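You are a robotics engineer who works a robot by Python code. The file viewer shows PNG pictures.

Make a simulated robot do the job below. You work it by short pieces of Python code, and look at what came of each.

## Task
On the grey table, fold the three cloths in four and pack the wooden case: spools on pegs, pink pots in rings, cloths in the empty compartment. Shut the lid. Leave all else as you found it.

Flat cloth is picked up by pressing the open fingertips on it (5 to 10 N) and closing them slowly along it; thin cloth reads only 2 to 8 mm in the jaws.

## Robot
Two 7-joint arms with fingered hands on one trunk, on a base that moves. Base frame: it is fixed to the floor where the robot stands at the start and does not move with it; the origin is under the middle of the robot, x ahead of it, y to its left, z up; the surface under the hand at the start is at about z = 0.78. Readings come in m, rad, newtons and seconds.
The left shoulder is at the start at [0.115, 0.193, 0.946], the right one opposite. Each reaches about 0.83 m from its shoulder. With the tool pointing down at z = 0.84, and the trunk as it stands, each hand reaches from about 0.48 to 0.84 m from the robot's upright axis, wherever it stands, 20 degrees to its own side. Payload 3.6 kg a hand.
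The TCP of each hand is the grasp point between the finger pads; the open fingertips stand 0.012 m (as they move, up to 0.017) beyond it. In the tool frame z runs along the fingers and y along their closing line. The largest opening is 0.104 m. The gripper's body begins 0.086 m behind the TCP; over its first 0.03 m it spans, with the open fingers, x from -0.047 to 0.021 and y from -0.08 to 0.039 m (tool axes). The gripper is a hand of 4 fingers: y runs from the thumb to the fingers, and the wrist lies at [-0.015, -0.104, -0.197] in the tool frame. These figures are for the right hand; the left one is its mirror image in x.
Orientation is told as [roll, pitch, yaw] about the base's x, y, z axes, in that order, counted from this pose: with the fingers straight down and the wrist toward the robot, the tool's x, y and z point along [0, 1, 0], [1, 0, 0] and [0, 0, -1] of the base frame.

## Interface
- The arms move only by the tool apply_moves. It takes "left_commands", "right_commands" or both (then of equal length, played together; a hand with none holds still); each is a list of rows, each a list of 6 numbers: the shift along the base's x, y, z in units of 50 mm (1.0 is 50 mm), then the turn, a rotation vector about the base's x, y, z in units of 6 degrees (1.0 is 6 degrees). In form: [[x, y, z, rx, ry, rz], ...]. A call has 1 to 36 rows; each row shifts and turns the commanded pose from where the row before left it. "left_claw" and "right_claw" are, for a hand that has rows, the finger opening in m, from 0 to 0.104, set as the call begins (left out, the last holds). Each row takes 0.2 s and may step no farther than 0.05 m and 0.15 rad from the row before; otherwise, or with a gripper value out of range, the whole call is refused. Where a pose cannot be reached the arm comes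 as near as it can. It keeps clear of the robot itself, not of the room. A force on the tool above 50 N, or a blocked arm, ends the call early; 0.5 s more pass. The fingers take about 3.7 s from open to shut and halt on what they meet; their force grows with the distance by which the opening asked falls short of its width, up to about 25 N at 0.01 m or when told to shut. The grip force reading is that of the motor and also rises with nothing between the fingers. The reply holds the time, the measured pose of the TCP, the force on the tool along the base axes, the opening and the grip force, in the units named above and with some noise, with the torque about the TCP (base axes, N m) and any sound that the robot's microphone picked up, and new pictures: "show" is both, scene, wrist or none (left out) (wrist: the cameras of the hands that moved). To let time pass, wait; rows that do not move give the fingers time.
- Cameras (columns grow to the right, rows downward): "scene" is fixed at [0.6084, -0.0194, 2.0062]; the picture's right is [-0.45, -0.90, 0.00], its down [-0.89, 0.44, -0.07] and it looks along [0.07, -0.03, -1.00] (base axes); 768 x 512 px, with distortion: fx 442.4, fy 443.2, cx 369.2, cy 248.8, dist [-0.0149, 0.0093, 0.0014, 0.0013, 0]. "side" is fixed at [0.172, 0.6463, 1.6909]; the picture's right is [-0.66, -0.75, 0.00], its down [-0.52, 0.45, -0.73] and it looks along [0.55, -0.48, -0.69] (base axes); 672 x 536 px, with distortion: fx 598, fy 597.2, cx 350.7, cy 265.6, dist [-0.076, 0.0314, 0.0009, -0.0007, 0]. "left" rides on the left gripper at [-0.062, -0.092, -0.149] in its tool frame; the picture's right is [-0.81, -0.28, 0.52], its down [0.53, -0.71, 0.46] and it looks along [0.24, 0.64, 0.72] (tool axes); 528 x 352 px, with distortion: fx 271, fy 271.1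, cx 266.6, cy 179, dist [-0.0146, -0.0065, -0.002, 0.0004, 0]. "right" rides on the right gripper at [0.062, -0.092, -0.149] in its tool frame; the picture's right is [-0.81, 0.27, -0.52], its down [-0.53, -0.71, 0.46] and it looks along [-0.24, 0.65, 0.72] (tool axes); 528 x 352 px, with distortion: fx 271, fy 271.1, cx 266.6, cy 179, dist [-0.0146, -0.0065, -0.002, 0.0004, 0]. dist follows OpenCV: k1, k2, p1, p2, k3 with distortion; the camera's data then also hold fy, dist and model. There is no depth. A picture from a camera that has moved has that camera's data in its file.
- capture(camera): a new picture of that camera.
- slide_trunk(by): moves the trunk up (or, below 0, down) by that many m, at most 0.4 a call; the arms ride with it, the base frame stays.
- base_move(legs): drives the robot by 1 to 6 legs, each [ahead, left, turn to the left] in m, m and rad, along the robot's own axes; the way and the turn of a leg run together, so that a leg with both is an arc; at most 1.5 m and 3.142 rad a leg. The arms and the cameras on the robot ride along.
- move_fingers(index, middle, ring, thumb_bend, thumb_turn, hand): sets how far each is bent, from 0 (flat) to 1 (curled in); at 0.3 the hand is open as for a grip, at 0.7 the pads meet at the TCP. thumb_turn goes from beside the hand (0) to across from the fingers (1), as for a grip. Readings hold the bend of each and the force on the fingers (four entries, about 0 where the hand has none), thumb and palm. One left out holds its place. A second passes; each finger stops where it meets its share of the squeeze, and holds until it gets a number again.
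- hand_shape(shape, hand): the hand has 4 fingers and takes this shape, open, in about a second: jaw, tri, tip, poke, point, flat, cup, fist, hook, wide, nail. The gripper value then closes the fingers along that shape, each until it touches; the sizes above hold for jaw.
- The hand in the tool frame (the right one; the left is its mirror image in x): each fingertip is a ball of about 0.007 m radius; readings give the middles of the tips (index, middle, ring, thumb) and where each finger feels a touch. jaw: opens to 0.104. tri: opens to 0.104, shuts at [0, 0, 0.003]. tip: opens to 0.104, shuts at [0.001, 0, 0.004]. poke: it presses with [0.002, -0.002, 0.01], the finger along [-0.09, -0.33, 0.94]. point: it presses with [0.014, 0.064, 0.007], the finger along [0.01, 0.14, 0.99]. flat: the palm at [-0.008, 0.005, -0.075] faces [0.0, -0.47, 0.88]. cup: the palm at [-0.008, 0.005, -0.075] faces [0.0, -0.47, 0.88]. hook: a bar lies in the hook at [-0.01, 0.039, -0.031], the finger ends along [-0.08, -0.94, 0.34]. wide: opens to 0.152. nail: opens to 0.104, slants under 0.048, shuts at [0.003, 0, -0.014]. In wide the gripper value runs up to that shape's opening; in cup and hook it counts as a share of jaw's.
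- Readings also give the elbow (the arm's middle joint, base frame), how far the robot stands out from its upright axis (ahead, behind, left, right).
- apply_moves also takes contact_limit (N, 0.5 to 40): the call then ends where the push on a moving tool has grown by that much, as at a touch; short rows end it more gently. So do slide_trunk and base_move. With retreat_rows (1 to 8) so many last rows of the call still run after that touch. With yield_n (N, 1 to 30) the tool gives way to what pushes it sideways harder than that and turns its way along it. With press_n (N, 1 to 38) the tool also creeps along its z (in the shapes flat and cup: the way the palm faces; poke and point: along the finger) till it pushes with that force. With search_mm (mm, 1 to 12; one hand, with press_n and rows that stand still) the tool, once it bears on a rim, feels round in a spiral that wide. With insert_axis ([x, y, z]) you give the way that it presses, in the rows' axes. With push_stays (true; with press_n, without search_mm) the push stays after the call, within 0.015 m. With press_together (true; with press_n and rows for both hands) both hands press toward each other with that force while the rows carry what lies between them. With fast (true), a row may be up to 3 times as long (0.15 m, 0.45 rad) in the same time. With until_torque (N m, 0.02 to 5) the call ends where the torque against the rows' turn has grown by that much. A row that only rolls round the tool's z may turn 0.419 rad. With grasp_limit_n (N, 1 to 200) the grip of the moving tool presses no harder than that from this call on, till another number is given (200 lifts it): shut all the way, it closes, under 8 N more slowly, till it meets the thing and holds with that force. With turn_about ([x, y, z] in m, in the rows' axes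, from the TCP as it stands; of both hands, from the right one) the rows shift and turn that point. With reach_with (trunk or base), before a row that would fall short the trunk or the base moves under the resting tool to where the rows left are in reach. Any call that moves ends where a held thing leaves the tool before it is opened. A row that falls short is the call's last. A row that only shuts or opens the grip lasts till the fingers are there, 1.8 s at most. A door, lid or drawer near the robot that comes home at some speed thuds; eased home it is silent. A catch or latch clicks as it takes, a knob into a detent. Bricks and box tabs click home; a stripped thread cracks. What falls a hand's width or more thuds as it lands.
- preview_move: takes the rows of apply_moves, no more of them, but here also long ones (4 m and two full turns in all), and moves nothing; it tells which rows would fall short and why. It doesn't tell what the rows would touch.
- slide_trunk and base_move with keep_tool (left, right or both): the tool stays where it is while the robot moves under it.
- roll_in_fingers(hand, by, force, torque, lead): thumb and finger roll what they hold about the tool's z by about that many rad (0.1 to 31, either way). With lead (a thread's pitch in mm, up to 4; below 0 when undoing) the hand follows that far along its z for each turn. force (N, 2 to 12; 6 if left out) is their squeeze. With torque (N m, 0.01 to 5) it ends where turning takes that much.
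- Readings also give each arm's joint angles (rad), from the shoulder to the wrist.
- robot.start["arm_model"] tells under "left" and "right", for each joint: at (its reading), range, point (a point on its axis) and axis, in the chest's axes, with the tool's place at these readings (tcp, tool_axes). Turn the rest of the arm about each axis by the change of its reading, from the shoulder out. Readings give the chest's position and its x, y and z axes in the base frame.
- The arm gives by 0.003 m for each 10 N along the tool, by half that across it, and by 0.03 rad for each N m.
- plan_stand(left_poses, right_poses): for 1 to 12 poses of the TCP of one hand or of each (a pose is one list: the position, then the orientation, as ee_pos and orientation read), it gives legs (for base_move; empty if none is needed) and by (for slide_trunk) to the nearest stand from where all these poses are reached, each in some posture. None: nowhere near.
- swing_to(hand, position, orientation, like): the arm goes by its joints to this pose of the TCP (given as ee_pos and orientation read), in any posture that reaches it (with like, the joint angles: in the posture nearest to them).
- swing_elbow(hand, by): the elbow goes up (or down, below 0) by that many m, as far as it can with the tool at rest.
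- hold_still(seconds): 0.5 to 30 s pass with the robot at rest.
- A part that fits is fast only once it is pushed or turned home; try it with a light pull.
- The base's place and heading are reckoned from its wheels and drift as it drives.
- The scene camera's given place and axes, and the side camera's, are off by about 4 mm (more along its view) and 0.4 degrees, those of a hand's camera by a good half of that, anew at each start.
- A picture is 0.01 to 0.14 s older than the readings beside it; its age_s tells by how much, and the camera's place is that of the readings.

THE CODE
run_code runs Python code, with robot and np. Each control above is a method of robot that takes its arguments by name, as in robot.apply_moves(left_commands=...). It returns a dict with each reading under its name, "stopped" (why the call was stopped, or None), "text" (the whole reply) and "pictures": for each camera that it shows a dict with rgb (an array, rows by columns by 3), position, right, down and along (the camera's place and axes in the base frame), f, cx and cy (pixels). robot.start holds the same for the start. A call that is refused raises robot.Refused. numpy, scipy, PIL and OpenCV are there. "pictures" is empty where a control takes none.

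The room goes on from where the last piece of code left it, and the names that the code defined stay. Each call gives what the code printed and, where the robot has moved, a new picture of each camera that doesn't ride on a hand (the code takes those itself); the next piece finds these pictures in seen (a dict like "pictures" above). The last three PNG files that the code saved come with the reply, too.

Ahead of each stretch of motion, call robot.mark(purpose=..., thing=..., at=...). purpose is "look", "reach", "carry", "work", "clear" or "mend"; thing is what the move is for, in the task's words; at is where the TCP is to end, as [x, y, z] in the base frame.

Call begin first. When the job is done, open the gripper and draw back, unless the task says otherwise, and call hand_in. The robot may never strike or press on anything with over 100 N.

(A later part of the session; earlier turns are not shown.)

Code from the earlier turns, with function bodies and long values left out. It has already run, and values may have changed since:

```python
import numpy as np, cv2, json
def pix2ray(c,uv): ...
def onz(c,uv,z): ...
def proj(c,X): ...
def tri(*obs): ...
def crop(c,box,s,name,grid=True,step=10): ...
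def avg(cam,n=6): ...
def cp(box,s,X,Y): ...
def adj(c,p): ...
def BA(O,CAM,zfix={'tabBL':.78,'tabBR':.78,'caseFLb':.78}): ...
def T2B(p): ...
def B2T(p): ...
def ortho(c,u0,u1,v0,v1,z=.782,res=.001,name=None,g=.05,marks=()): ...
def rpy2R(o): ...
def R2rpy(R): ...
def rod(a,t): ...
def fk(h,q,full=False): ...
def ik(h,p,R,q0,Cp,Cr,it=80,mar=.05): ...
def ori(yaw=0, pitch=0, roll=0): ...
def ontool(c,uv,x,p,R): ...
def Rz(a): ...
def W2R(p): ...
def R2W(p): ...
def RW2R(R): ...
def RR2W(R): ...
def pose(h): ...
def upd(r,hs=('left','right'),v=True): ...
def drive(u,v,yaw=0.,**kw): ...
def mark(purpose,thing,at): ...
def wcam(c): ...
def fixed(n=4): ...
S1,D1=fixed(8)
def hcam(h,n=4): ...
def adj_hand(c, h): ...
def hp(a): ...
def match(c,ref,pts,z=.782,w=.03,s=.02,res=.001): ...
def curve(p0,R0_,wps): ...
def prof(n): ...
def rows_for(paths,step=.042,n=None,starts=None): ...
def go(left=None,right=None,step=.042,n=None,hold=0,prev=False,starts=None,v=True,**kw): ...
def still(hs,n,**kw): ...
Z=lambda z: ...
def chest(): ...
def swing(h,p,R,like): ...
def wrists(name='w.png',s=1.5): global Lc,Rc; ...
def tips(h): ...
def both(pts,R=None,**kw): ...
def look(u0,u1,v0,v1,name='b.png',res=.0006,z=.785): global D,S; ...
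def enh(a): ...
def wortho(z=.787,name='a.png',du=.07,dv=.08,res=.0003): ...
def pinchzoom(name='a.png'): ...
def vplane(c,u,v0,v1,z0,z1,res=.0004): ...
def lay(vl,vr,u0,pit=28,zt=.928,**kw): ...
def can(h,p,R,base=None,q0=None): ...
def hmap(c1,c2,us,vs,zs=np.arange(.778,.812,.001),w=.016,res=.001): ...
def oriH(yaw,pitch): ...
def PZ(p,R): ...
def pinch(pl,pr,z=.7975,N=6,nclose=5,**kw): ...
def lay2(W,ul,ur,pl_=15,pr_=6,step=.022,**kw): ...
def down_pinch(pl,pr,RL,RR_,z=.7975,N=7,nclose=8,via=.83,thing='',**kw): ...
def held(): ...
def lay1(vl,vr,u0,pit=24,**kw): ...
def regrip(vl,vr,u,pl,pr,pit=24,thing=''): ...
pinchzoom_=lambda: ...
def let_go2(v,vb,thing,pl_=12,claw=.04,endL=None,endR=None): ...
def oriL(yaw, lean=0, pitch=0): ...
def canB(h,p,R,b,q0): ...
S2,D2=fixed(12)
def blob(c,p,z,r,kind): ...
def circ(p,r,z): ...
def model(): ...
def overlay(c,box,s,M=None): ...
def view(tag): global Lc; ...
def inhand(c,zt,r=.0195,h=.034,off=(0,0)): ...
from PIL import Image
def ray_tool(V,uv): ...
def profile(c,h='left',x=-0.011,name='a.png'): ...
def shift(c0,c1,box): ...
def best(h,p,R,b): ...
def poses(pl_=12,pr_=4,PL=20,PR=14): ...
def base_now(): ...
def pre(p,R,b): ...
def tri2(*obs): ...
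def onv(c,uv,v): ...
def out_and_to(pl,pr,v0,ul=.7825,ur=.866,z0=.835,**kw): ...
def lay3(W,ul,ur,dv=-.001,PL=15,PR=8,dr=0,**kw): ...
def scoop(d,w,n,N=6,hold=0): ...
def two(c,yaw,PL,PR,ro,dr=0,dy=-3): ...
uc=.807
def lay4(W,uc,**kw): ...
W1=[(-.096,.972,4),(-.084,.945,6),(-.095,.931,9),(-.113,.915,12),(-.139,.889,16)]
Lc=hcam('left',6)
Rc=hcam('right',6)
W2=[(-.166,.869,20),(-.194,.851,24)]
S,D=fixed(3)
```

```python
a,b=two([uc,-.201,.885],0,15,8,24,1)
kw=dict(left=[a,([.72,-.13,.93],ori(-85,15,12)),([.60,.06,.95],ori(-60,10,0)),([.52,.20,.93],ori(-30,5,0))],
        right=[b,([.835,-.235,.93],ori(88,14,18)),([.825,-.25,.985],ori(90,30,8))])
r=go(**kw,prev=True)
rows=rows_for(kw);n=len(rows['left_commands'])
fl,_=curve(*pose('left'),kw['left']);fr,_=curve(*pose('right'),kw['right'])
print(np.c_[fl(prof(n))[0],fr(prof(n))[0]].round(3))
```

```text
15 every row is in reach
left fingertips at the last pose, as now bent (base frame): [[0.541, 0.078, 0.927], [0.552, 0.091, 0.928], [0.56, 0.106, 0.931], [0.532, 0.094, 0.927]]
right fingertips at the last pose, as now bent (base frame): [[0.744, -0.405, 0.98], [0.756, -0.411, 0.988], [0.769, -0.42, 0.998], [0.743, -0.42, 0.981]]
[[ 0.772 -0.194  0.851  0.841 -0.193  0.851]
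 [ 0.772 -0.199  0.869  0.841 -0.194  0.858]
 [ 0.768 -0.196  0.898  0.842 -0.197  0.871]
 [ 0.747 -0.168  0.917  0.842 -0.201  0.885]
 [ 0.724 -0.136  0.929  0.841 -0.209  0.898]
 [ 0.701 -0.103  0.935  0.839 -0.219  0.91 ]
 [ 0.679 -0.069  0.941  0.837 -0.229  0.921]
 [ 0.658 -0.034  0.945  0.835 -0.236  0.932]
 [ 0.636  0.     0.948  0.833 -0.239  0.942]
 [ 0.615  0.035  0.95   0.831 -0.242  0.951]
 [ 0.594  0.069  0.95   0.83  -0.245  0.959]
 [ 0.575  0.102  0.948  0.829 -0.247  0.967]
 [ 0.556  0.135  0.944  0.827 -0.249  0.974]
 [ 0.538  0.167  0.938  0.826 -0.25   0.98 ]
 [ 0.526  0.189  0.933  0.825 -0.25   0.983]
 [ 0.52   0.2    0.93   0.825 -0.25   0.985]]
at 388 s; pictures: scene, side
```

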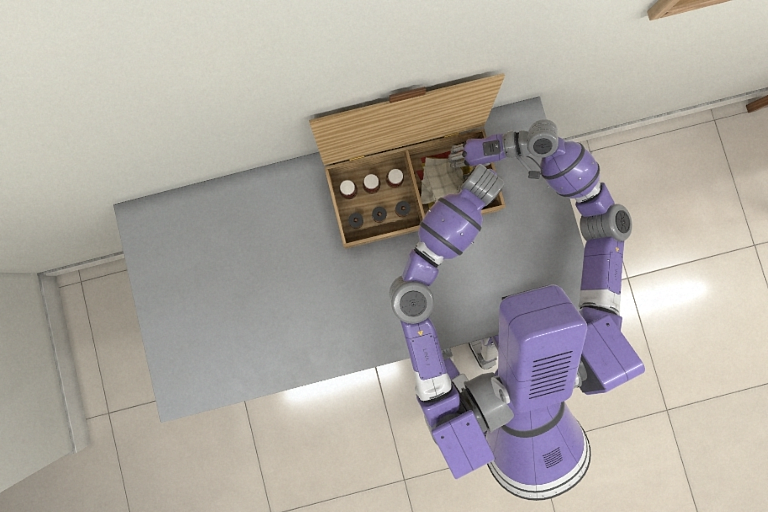

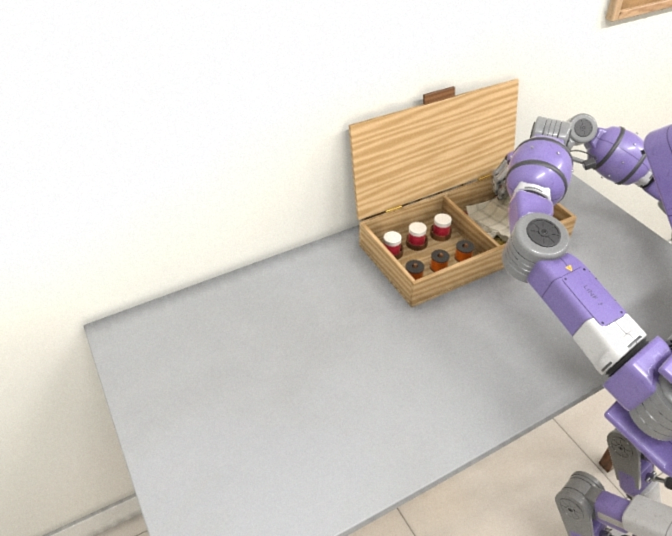

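```python
a,b=two([uc,-.201,.888],0,15,8,24,1)
kw=dict(left=[([.735,-.14,.93],ori(-85,15,14)),([.60,.07,.945],ori(-50,8,0)),([.475,.24,.905],ori(0,0,0))],
        right=[([.835,-.235,.93],ori(88,14,18)),([.825,-.25,.985],ori(90,30,8))])
r=go(left=[a]+kw['left'],right=[b]+kw['right'],prev=True)
if 'every row' in r['text']:
    mark('clear','cloth',[.825,-.25,.985])
    lay4([(-.197,.845,26)],uc,n=5,left_claw=.034,right_claw=.034)
    go(left=[a],right=[b],n=3)
    wrists()
    go(**kw)
    S,D=fixed(6)
    Image.fromarray(np.hstack([ortho(c,0.68,0.93,-0.30,-0.05,res=.0004,z=.812,g=.02) for c in (S,D)])).save('a.png')
    Rc=hcam('right',5);crop(Rc,(0,0,528,352),2.2,'b.png',step=20)
```

```text
18 every row is in reach
left fingertips at the last pose, as now bent (base frame): [[0.51, 0.129, 0.902], [0.513, 0.146, 0.902], [0.513, 0.163, 0.905], [0.494, 0.139, 0.903]]
right fingertips at the last pose, as now bent (base frame): [[0.744, -0.404, 0.98], [0.756, -0.411, 0.988], [0.769, -0.419, 0.998], [0.743, -0.42, 0.981]]
t 389.6 stopped None
  left [ 0.772  -0.1975  0.8454] [ 14.8  26.1 -93.3] F [-0.5 -0.2  0.1] w 0.0362 g 0.1 ff [0.1, 0.0, 0.0, 0.0, 0.0, 0.0] q [ 2.51 -0.09 -1.5   1.    1.71 -1.44 -0.86]
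  right [ 0.8422 -0.1966  0.8451] [ -8.1 -26.8  87. ] F [-1.3  0.7 -0.7] w 0.0346 g 0.0 ff [0.1, 0.0, 0.0, 0.1, 0.0, 0.1] q [ 1.92  0.77 -0.85  1.34  1.97 -1.12 -0.96]
  extra {"left joints allow a turn about the tool's z of": [0.349, -2.443], "right joints allow a turn about the tool's z of": [1.396, -1.222]}
t 390.6 stopped None
  left [ 0.7716 -0.2006  0.8877] [ 14.9  24.2 -93.2] F [-0.3 -0.1  0. ] w 0.0362 g 0.1 ff [0.0, 0.1, 0.1, 0.1, 0.1, 0.0] q [ 2.56 -0.12 -1.43  0.92  1.74 -1.5  -0.89]
  right [ 0.8418 -0.2012  0.8875] [ -8.  -25.4  87. ] F [-1.4  0.4 -0.9] w 0.0346 g 0.0 ff [0.0, 0.0, 0.1, 0.1, 0.1, 0.0] q [ 2.02  0.76 -0.84  1.31  1.96 -1.2  -0.88]
  extra {"left joints allow a turn about the tool's z of": [0.349, -2.269], "right joints allow a turn about the tool's z of": [1.396, -1.047]}
t 394.5 stopped None
  left [0.4755 0.2395 0.9049] [-0.2  0.   0.1] F [-0.   0.2 -0.1] w 0.0362 g 0.0 ff [0.0, 0.0, 0.0, 0.0, 0.0, 0.1] q [ 2.59  1.77 -1.22  2.22  1.75 -1.5   0.3 ]
  right [ 0.8257 -0.2501  0.9859] [-30.1  -7.9  89.9] F [-0.8  0.9 -1. ] w 0.0346 g 0.1 ff [0.1, 0.1, 0.1, 0.1, 0.0, 0.0] q [ 2.31  0.86 -0.92  1.54  1.69 -1.33 -0.79]
  extra {"left joints allow a turn about the tool's z of": [1.745, -0.873], "right joints allow a turn about the tool's z of": [3.491, -2.269]}
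at 394 s; pictures: scene, side, w.png, a.png, b.png
```

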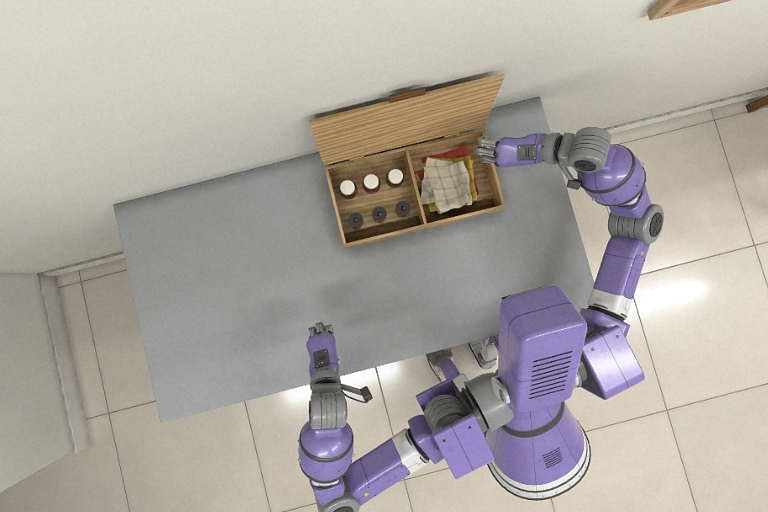

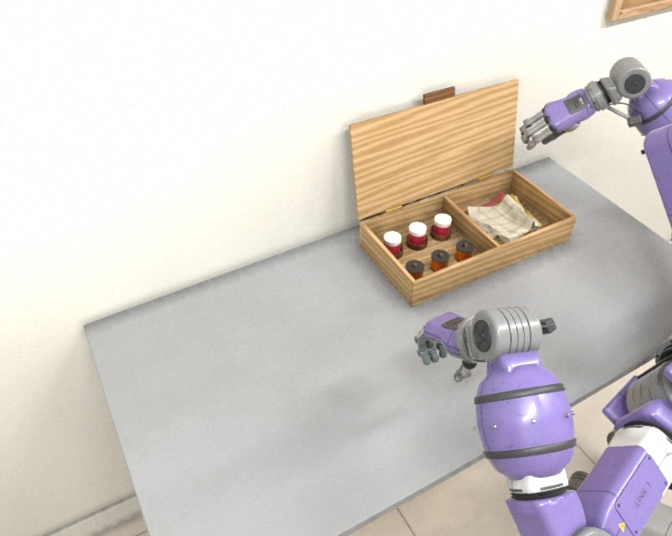

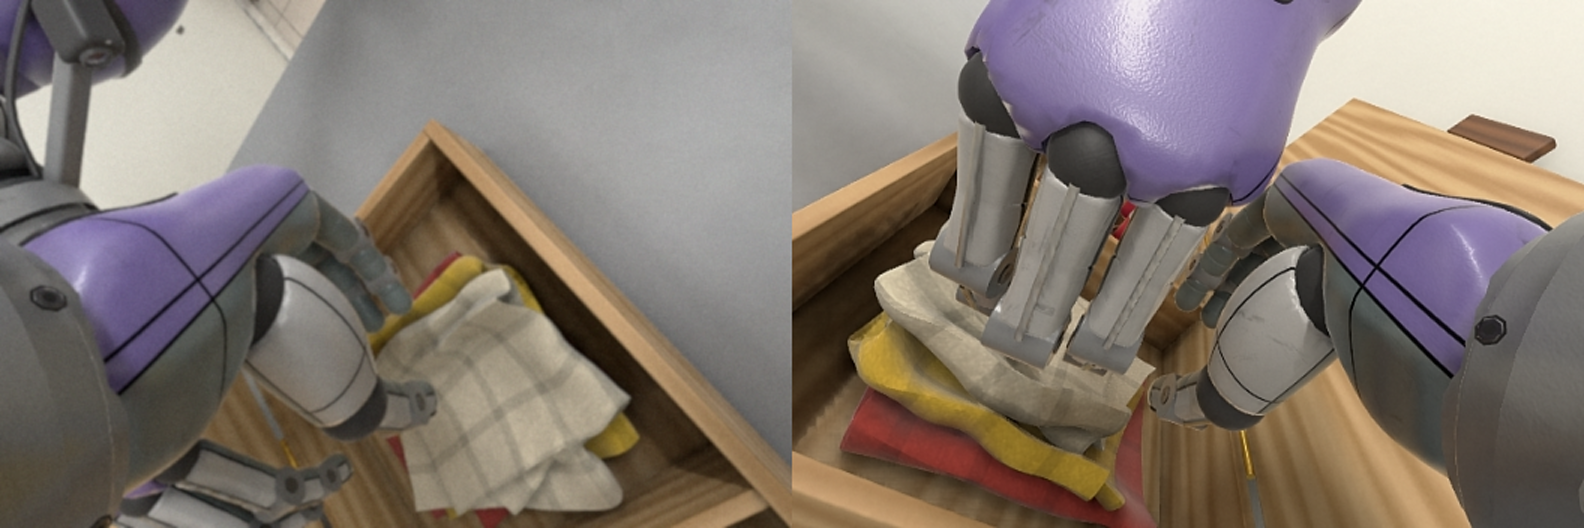

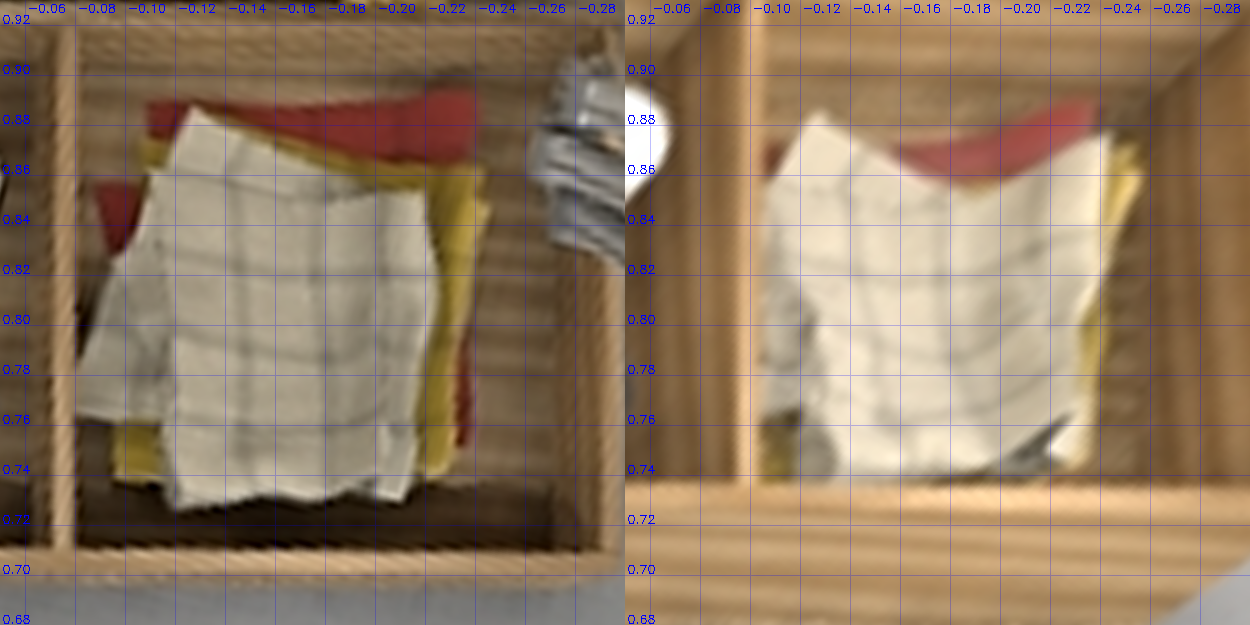

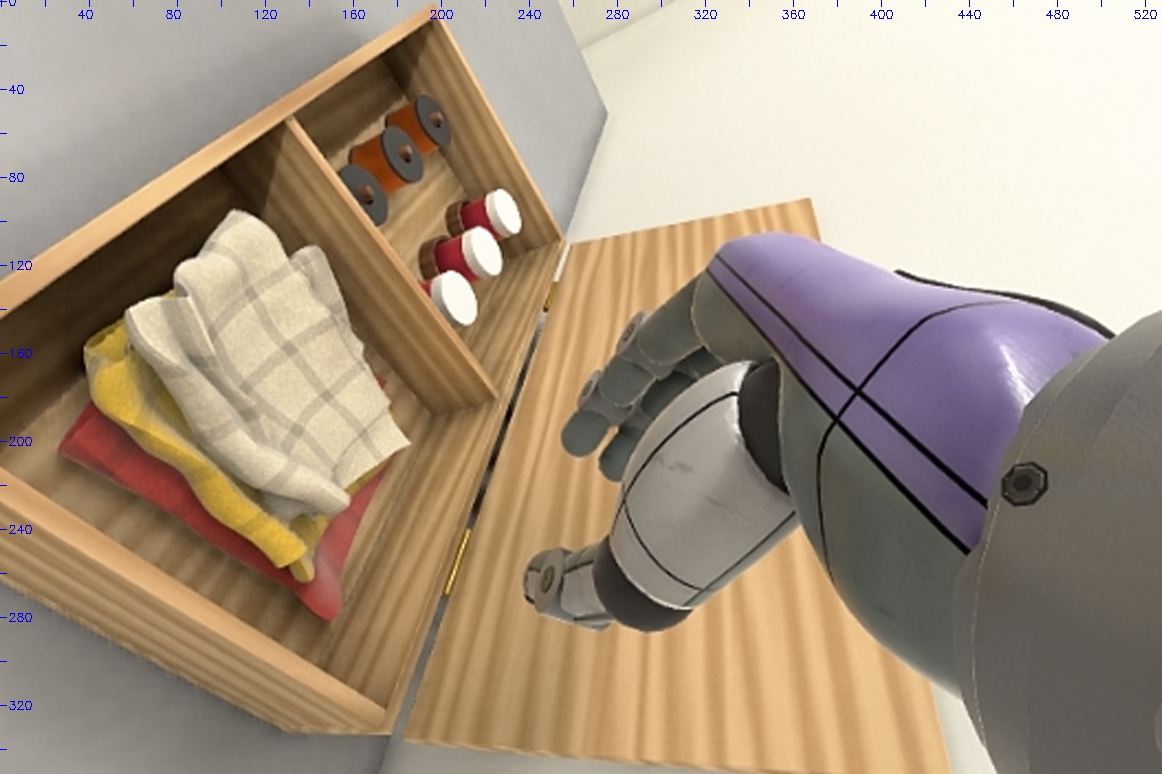

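```python
Rc=hcam('right',8);S,D=fixed(8)
crop(Rc,(15,80,205,290),5,'a.png')
us=np.arange(.88,.725,-.015);vs=np.arange(-.09,-.25,-.012)
H,sc=hmap(S,Rc,us,vs,zs=np.arange(.79,.865,.001),w=.011)
print(np.round(vs,3));print(np.c_[(us*1000).round().astype(int),H+780])
for nm,o in[('ridge far',[(Rc,(157,228)),(S,proj(S,T2B([.853,-.219,.812])))]),('ridge near',[(Rc,(58,141)),(S,proj(S,T2B([.73,-.211,.812])))]),('top near-left',[(Rc,(106,96)),(S,proj(S,T2B([.727,-.121,.812])))]),('top far-left',[(Rc,(186,201)),(S,proj(S,T2B([.887,-.127,.812])))]),('bottom near-left',[(Rc,(143,112)),(S,proj(S,T2B([.764,-.081,.812])))])]:
    print(nm,tri2(*o))
crop(S,(410,140,490,222),11,'b.png');
```

```text
[-0.09  -0.102 -0.114 -0.126 -0.138 -0.15  -0.162 -0.174 -0.186 -0.198 -0.21  -0.222 -0.234 -0.246]
[[880 820 840 806 807 792 790 792 843 841 840 861 860 862 793]
 [865 820 805 805 805 805 805 805 807 808 802 864 864 856 823]
 [850 805 805 805 806 807 807 809 810 808 836 793 793 792 824]
 [835 815 805 805 806 809 809 810 811 837 837 837 795 795 822]
 [820 806 805 805 809 810 810 811 812 862 838 834 797 797 820]
 [805 809 807 856 857 814 813 812 812 814 830 828 826 799 816]
 [790 810 811 837 823 816 816 815 814 857 830 826 801 799 795]
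 [775 805 817 839 824 818 817 817 847 808 830 825 797 795 793]
 [760 810 823 824 825 822 822 822 825 825 826 797 797 817 817]
 [745 812 812 826 827 825 826 831 835 836 834 807 805 844 790]
 [730 814 825 825 824 823 825 831 834 801 834 809 809 834 864]]
ridge far (array([ 0.845 , -0.2097,  0.8441]), [0.0012, 0.0012])
ridge near (array([ 0.7272, -0.2044,  0.8368]), [0.0, 0.0])
top near-left (array([ 0.7259, -0.1188,  0.8236]), [0.0002, 0.0002])
top far-left (array([ 0.8867, -0.127 ,  0.8104]), [0.0007, 0.0007])
bottom near-left (array([ 0.765 , -0.0809,  0.8137]), [0.0013, 0.0013])
at 394 s; pictures: a.png, b.png
```

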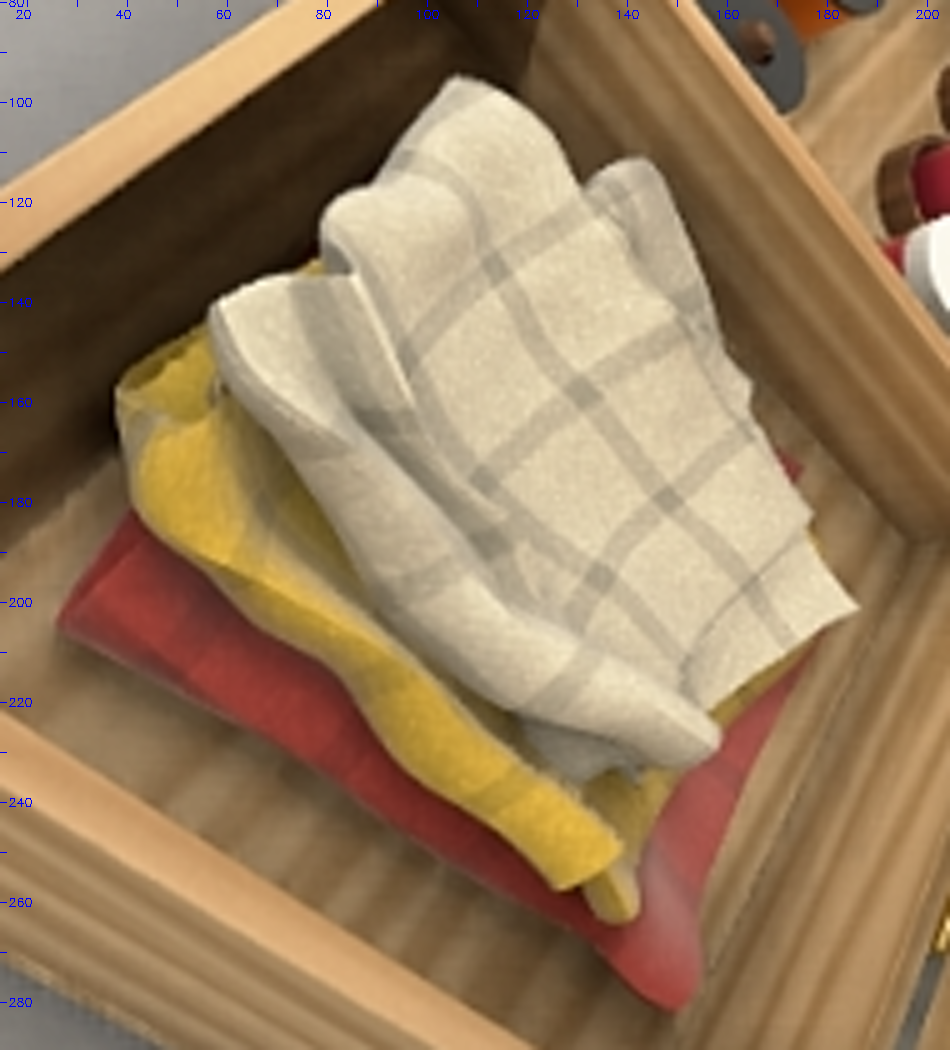

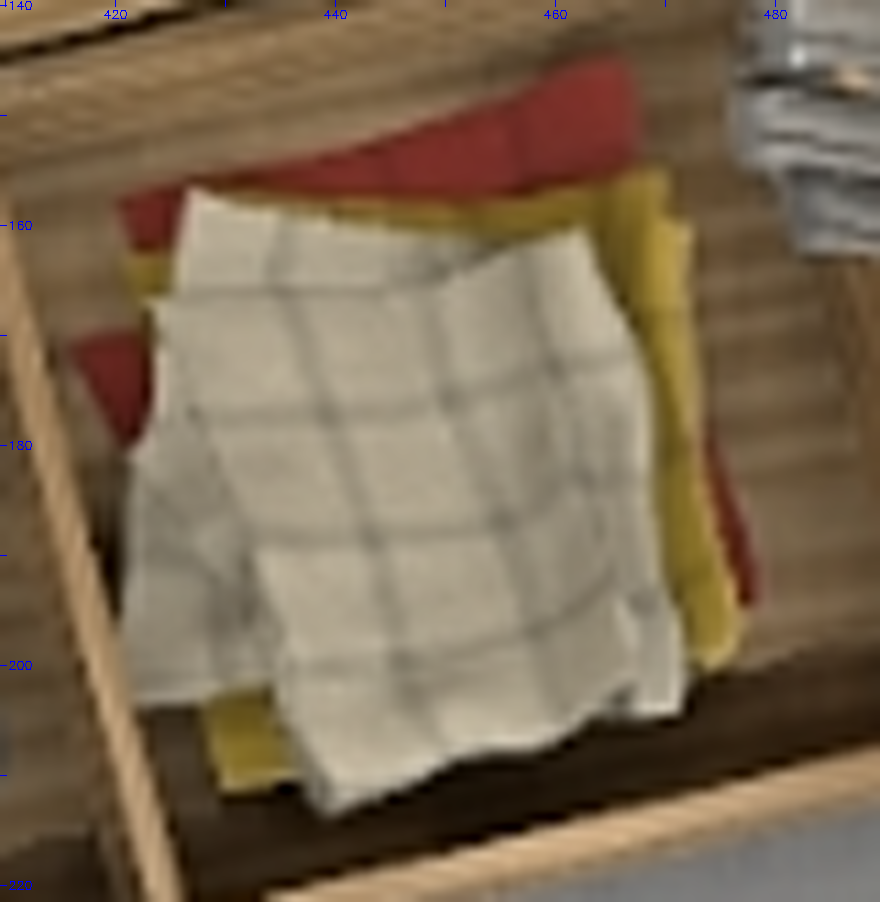

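```python
cams={k:v for k,v in globals().items() if isinstance(v,dict) and 'rgb' in v}
print({k:(v['rgb'].shape,np.round(v['position'],2).tolist()) for k,v in cams.items()})
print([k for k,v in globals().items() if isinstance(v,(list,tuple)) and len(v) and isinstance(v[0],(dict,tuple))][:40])
Image.fromarray(np.hstack([ortho(c,0.36,0.70,-0.48,-0.12,res=.0006,z=.783,g=.02) for c in (S1,S2)])).save('a.png')
import os;print(sorted(os.listdir('.'))[:80])
```

```text
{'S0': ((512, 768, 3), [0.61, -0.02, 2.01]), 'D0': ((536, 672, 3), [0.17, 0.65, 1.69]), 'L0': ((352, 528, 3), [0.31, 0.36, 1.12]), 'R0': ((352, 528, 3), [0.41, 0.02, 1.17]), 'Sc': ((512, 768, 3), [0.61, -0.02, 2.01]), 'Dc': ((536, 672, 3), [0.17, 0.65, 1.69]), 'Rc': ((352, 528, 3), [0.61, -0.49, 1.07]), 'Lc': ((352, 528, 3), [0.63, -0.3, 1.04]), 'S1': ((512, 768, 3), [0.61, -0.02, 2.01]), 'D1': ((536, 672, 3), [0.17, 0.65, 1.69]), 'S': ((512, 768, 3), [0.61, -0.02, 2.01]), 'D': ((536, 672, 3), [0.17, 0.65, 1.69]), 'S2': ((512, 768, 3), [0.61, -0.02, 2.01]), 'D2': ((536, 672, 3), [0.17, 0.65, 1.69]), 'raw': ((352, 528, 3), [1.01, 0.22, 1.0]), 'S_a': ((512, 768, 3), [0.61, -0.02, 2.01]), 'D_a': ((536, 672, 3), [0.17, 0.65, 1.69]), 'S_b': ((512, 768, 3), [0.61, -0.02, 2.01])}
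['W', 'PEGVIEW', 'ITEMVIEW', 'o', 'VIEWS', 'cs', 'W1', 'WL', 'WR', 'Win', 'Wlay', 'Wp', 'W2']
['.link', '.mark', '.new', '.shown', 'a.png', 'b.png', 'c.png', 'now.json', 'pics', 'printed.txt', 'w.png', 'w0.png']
at 394 s; pictures: a.png
```

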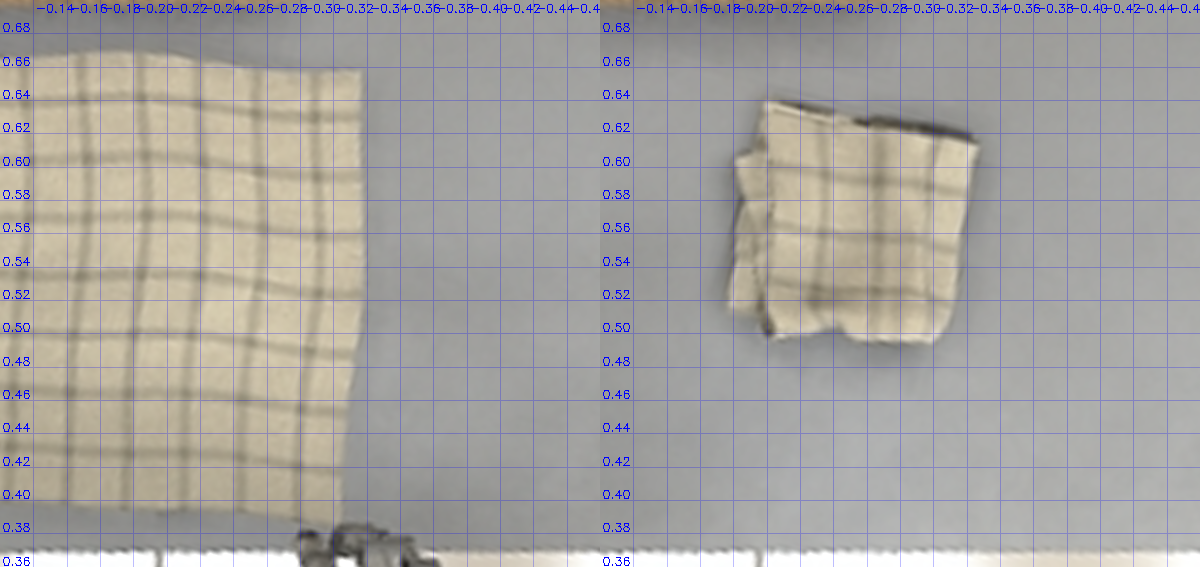

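```python
fs=sorted(os.listdir('pics'));print(len(fs),fs[:30],fs[-10:])
```

```text
3208 ['000_left.json', '000_left.png', '000_right.json', '000_right.png', '000_scene.json', '000_scene.png', '000_side.json', '000_side.png', '001_scene.json', '001_scene.png', '001_side.json', '001_side.png', '002_scene.json', '002_scene.png', '003_scene.json', '003_scene.png', '004_scene.json', '004_scene.png', '005_scene.json', '005_scene.png', '006_scene.json', '006_scene.png', '007_scene.json', '007_scene.png', '008_side.json', '008_side.png', '009_side.json', '009_side.png', '010_side.json', '010_side.png'] ['995_right.json', '995_right.png', '996_right.json', '996_right.png', '997_right.json', '997_right.png', '998_scene.json', '998_scene.png', '999_scene.json', '999_scene.png']
at 394 s; pictures: none, as the robot has not moved
```

```python
import re
idx=sorted([(int(f.split('_')[0]),f.split('_')[1][:-4]) for f in fs if f.endswith('.png')])
sc=[i for i,c in idx if c=='scene']
ims=[];last=None
for i in sc:
    a=np.array(Image.open('pics/%03d_scene.png'%i).convert('RGB'))[205:335,425:565]
    if last is None or np.abs(cv2.GaussianBlur(a.astype(float),(0,0),2)-cv2.GaussianBlur(last.astype(float),(0,0),2)).mean()>7:
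        ims.append((i,a));last=a
print(len(ims),[i for i,_ in ims])
def sheet(ims,name,cols=8,s=1.4):
    T=[]
    for i,a in ims:
        b=cv2.resize(a,None,fx=s,fy=s,interpolation=cv2.INTER_CUBIC).copy();cv2.putText(b,str(i),(3,14),0,.5,(255,0,0),1);T.append(b)
    while len(T)%cols:T.append(T[0]*0)
    Image.fromarray(np.vstack([np.hstack(T[k:k+cols]) for k in range(0,len(T),cols)])).save(name)
sheet(ims[:40],'a.png')
```

```text
52 [0, 37, 75, 106, 124, 188, 202, 232, 256, 302, 336, 351, 358, 376, 431, 442, 489, 507, 515, 546, 562, 581, 600, 609, 633, 649, 673, 686, 696, 851, 1155, 1194, 1201, 1223, 1244, 1266, 1288, 1316, 1334, 1357, 1366, 1375, 1402, 1416, 1448, 1480, 1520, 1555, 1576, 1590, 1628, 1647]
at 394 s; pictures: a.png
```

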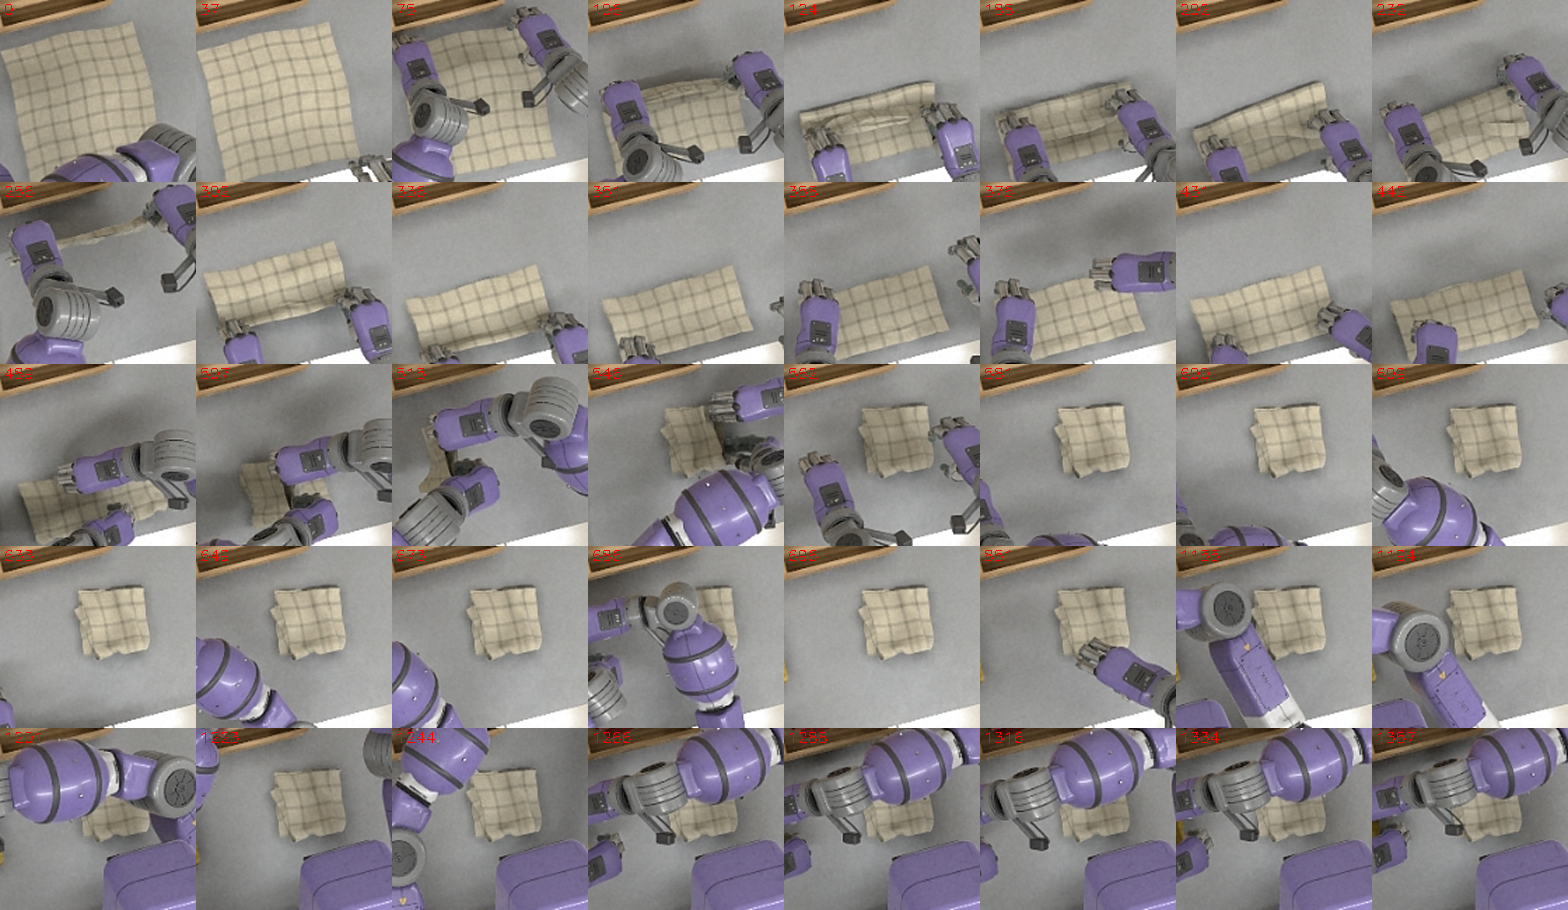

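```python
def load(i,cam,ref):
    c=dict(ref);c['rgb']=np.array(Image.open('pics/%03d_%s.png'%(i,cam)).convert('RGB'));return c
Image.fromarray(np.hstack([ortho(load(i,'scene',S1),0.38,0.62,-0.36,-0.0,res=.0005,z=.785,g=.02) for i in (351,442)])).save('a.png')
sd=[i for i,c in idx if c=='side' and 335<i<600];print(sd)
print([(i,c) for i,c in idx if 330<i<600 and c in('left','right')])
```

```text
[339, 340, 341, 342, 354, 355, 356, 357, 371, 372, 373, 374, 376, 385, 386, 387, 388, 390, 409, 410, 411, 412, 413, 414, 415, 416, 417, 418, 423, 431, 445, 446, 447, 448, 473, 474, 475, 476, 477, 478, 479, 480, 489, 499, 507, 518, 519, 520, 521, 534, 535, 536, 537, 549, 550, 551, 552, 565, 566, 567, 568, 590]
[(331, 'left'), (332, 'left'), (333, 'right'), (334, 'right'), (335, 'right'), (345, 'left'), (346, 'left'), (347, 'left'), (348, 'right'), (349, 'right'), (350, 'right'), (359, 'left'), (360, 'left'), (361, 'left'), (362, 'left'), (363, 'right'), (364, 'right'), (365, 'right'), (366, 'right'), (377, 'right'), (378, 'right'), (379, 'right'), (380, 'right'), (391, 'right'), (392, 'right'), (393, 'right'), (394, 'right'), (395, 'right'), (396, 'right'), (397, 'right'), (398, 'right'), (425, 'left'), (426, 'left'), (427, 'left'), (428, 'right'), (429, 'right'), (430, 'right'), (436, 'left'), (437, 'left'), (438, 'left'), (439, 'right'), (440, 'right'), (441, 'right'), (449, 'left'), (450, 'left'), (451, 'left'), (452, 'left'), (453, 'left'), (454, 'left'), (455, 'left'), (456, 'left'), (457, 'right'), (458, 'right'), (459, 'right'), (460, 'right'), (461, 'right'), (462, 'right'), (463, 'right'), (464, 'right'), (483, 'left'), (484, 'left'), (485, 'left'), (486, 'right'), (487, 'right'), (488, 'right'), (493, 'left'), (494, 'left'), (495, 'left'), (496, 'right'), (497, 'right'),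 (498, 'right'), (501, 'left'), (502, 'left'), (503, 'left'), (504, 'right'), (505, 'right'), (506, 'right'), (509, 'left'), (510, 'left'), (511, 'left'), (512, 'right'), (513, 'right'), (514, 'right'), (522, 'left'), (523, 'left'), (524, 'left'), (525, 'left'), (526, 'right'), (527, 'right'), (528, 'right'), (529, 'right'), (540, 'left'), (541, 'left'), (542, 'left'), (543, 'right'), (544, 'right'), (545, 'right'), (556, 'left'), (557, 'left'), (558, 'left'), (559, 'right'), (560, 'right'), (561, 'right'), (569, 'right'), (570, 'right'), (571, 'right'), (572, 'right'), (573, 'right'), (574, 'right'), (575, 'left'), (576, 'left'), (577, 'left'), (578, 'left'), (579, 'left'), (580, 'left'), (582, 'left'), (583, 'left'), (584, 'left'), (585, 'left'), (586, 'right'), (587, 'right'), (588, 'right'), (589, 'right'), (594, 'left'), (595, 'left'), (596, 'left'), (597, 'right'), (598, 'right'), (599, 'right')]
at 394 s; pictures: a.png
```

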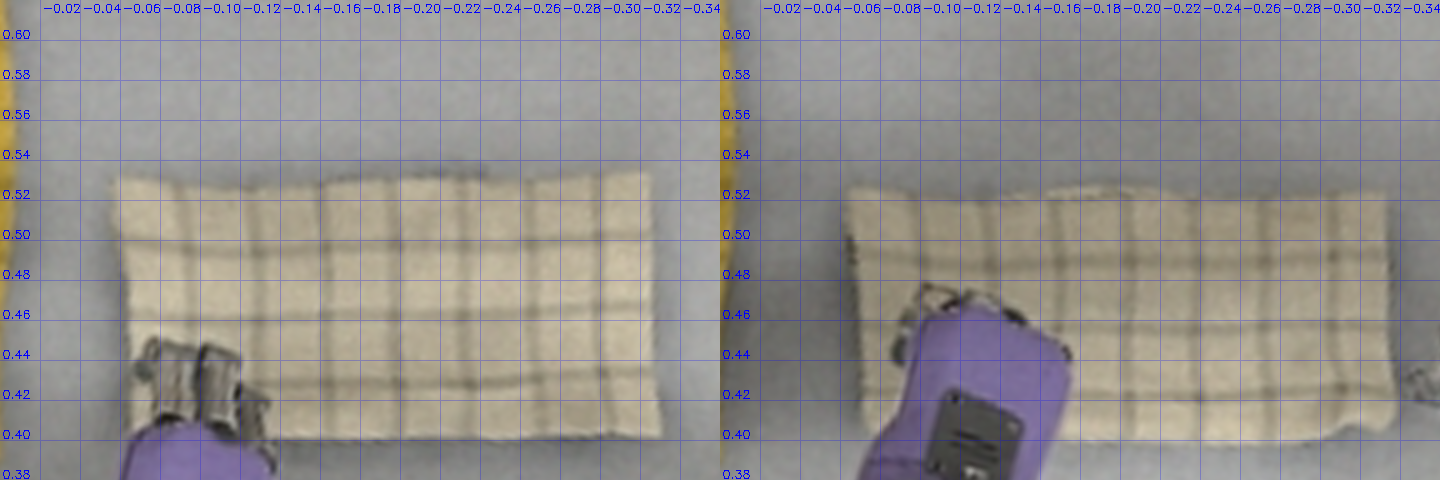

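```python
def stats(P,side):
    P=np.array(P,np.float32);h=cv2.convexHull(P);(c,(w,hh),ang)=cv2.minAreaRect(P*1000)
    A=cv2.contourArea(P*1000)/1e6;Hh=cv2.contourArea(h*1000)/1e6
    return dict(cover=round(A/side**2,3),hull=round(Hh/side**2,3),rect=(round(w),round(hh)),fill=round(A*1e6/w/hh,2),hullfill=round(Hh*1e6/w/hh,2))
beige=[(.726,-.119),(.731,-.15),(.730,-.19),(.727,-.205),(.76,-.211),(.80,-.22),(.82,-.221),(.847,-.213),(.852,-.18),(.868,-.155),(.887,-.127),(.863,-.116),(.862,-.108),(.83,-.097),(.78,-.08),(.764,-.08),(.762,-.115),(.74,-.114)]
red=[(.733,-.123),(.753,-.243),(.83,-.237),(.895,-.243),(.891,-.17),(.895,-.113),(.86,-.115),(.86,-.091),(.755,-.105),(.75,-.121)]
yel=[(.738,-.097),(.729,-.205),(.745,-.232),(.845,-.243),(.86,-.243),(.866,-.19),(.889,-.128),(.874,-.126),(.876,-.108)]
for n,P in(('beige',beige),('red',red),('yellow',yel)):print(n,stats(P,.275))
Image.fromarray(ortho(S1,0.36,0.72,-0.36,0.50,res=.0007,z=.783,g=.04)).save('a.png')
```

```text
beige {'cover': 0.207, 'hull': 0.225, 'rect': (135, 155), 'fill': 0.75, 'hullfill': 0.81}
red {'cover': 0.272, 'hull': 0.288, 'rect': (162, 152), 'fill': 0.83, 'hullfill': 0.89}
yellow {'cover': 0.247, 'hull': 0.254, 'rect': (137, 153), 'fill': 0.89, 'hullfill': 0.92}
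at 394 s; pictures: a.png
```

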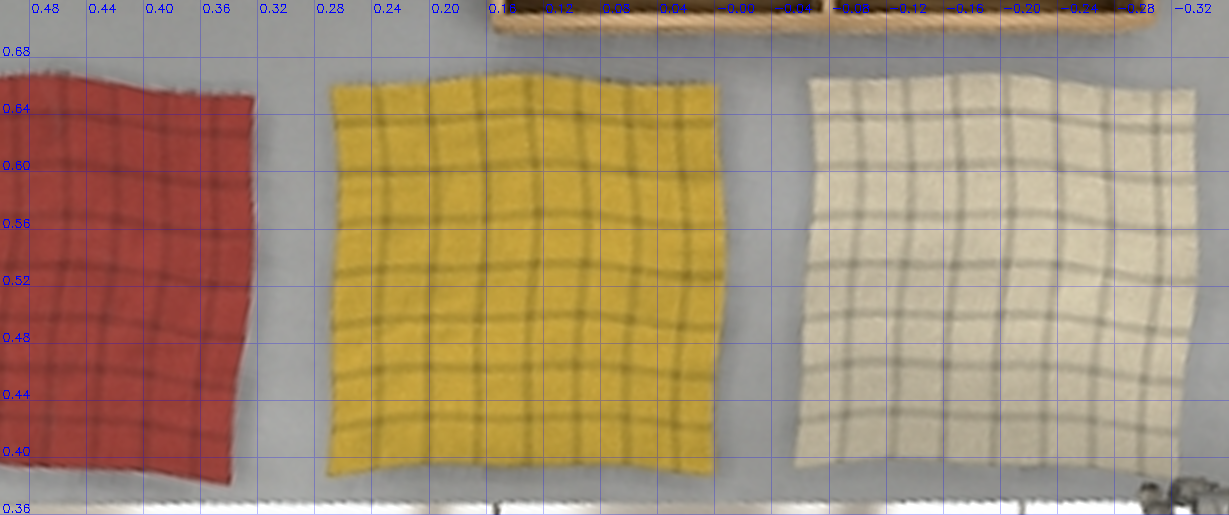

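```python
print(pose('right'), pose('left'))
```

```text
(array([ 0.82572627, -0.25011309,  0.9859    ]), array([[-0.86519334,  0.0018544 ,  0.50143499],
       [ 0.07056801,  0.99049137,  0.11809746],
       [-0.49644802,  0.1375624 , -0.8570974 ]])) (array([0.47550491, 0.23953732, 0.9049    ]), array([[-0.00192412,  0.99999815,  0.00000577],
       [ 0.99999365,  0.00192412, -0.00299999],
       [-0.003     ,  0.        , -0.9999955 ]]))
at 394 s; pictures: none, as the robot has not moved
```

```python
S,D=fixed(6)
wrists('w.png',1.5)
a=ortho(S,0.62,1.02,-0.36,0.22,z=0.83,res=0.0006,name='o.png')
Image.fromarray(cv2.resize(D['rgb'],None,fx=1.6,fy=1.6,interpolation=cv2.INTER_CUBIC)).save('d.png')
```

```text
at 394 s; pictures: w.png, o.png, d.png
```

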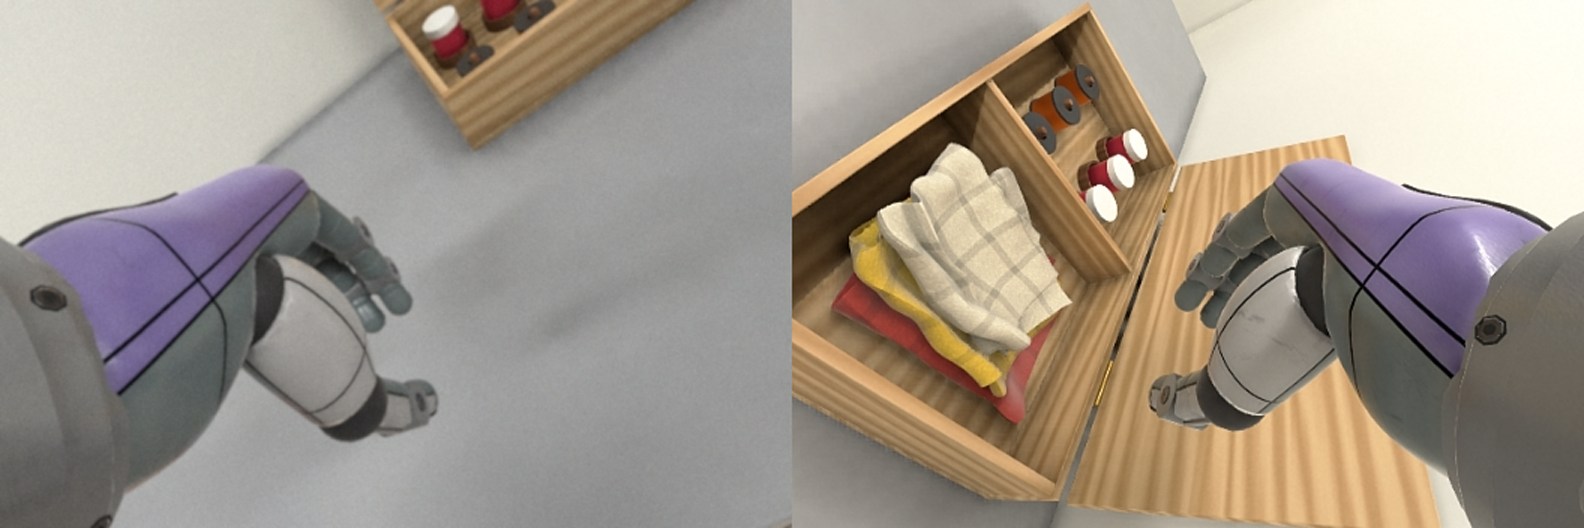

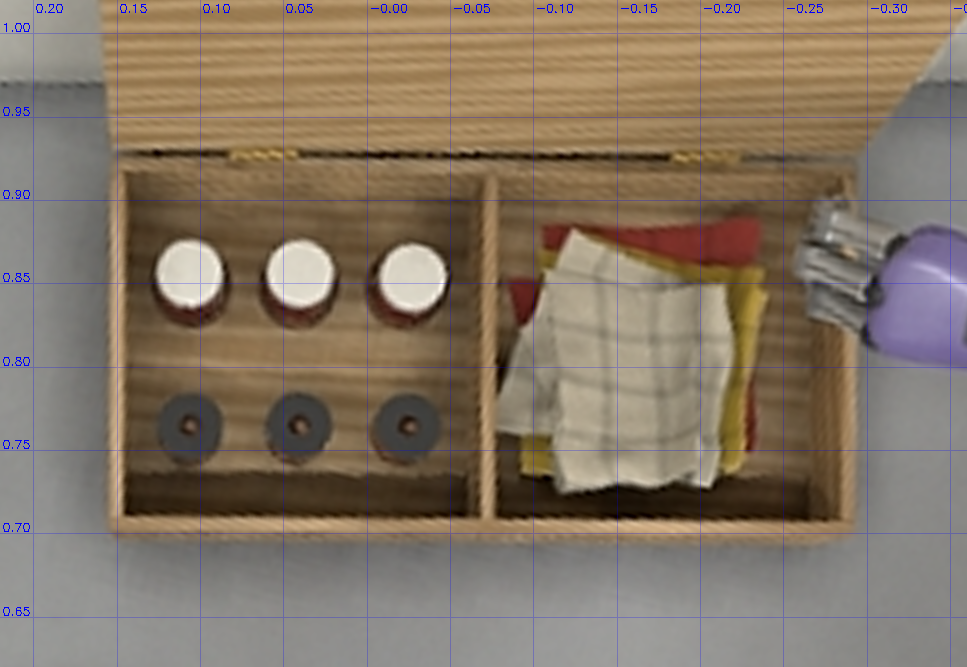

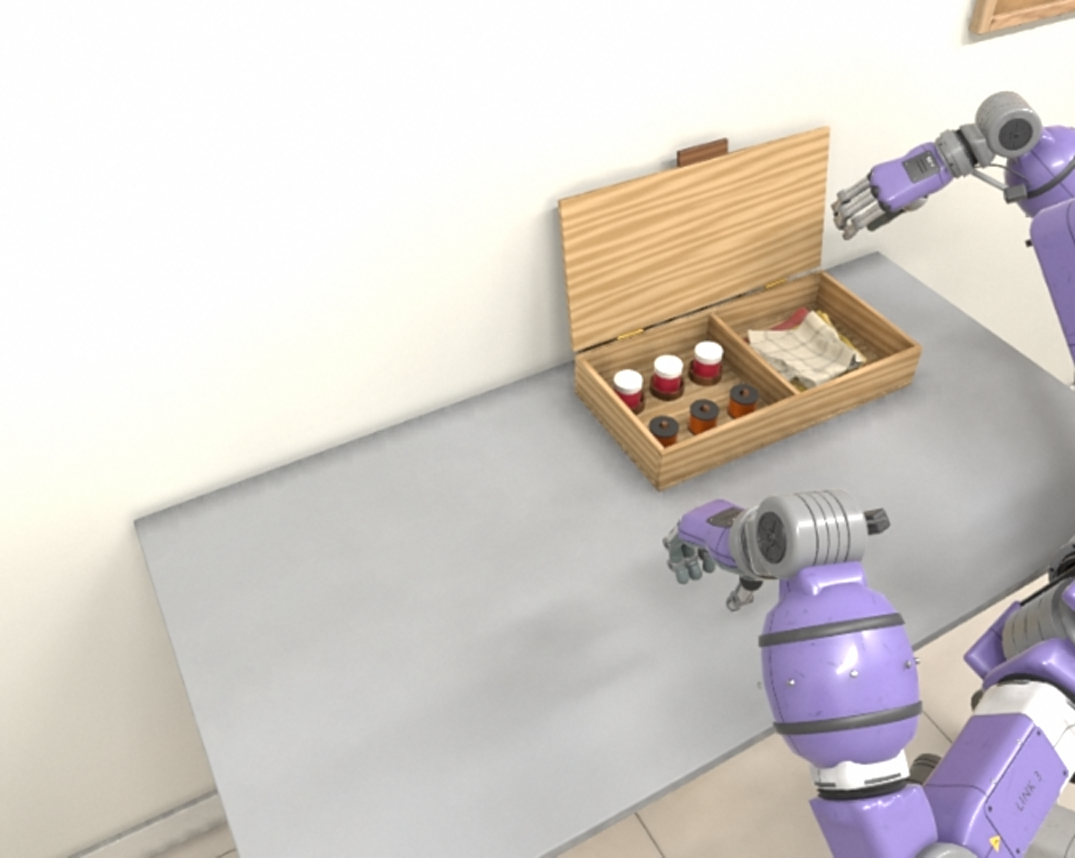

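```python
Rc=hcam('right',8)
crop(Rc,(10,70,220,300),5,'c1.png')
crop(D,(450,170,580,260),9,'c2.png')
a=ortho(S,0.69,0.93,-0.30,-0.05,z=0.825,res=0.00025,name='o.png')
```

```text
at 394 s; pictures: c1.png, c2.png, o.png
```

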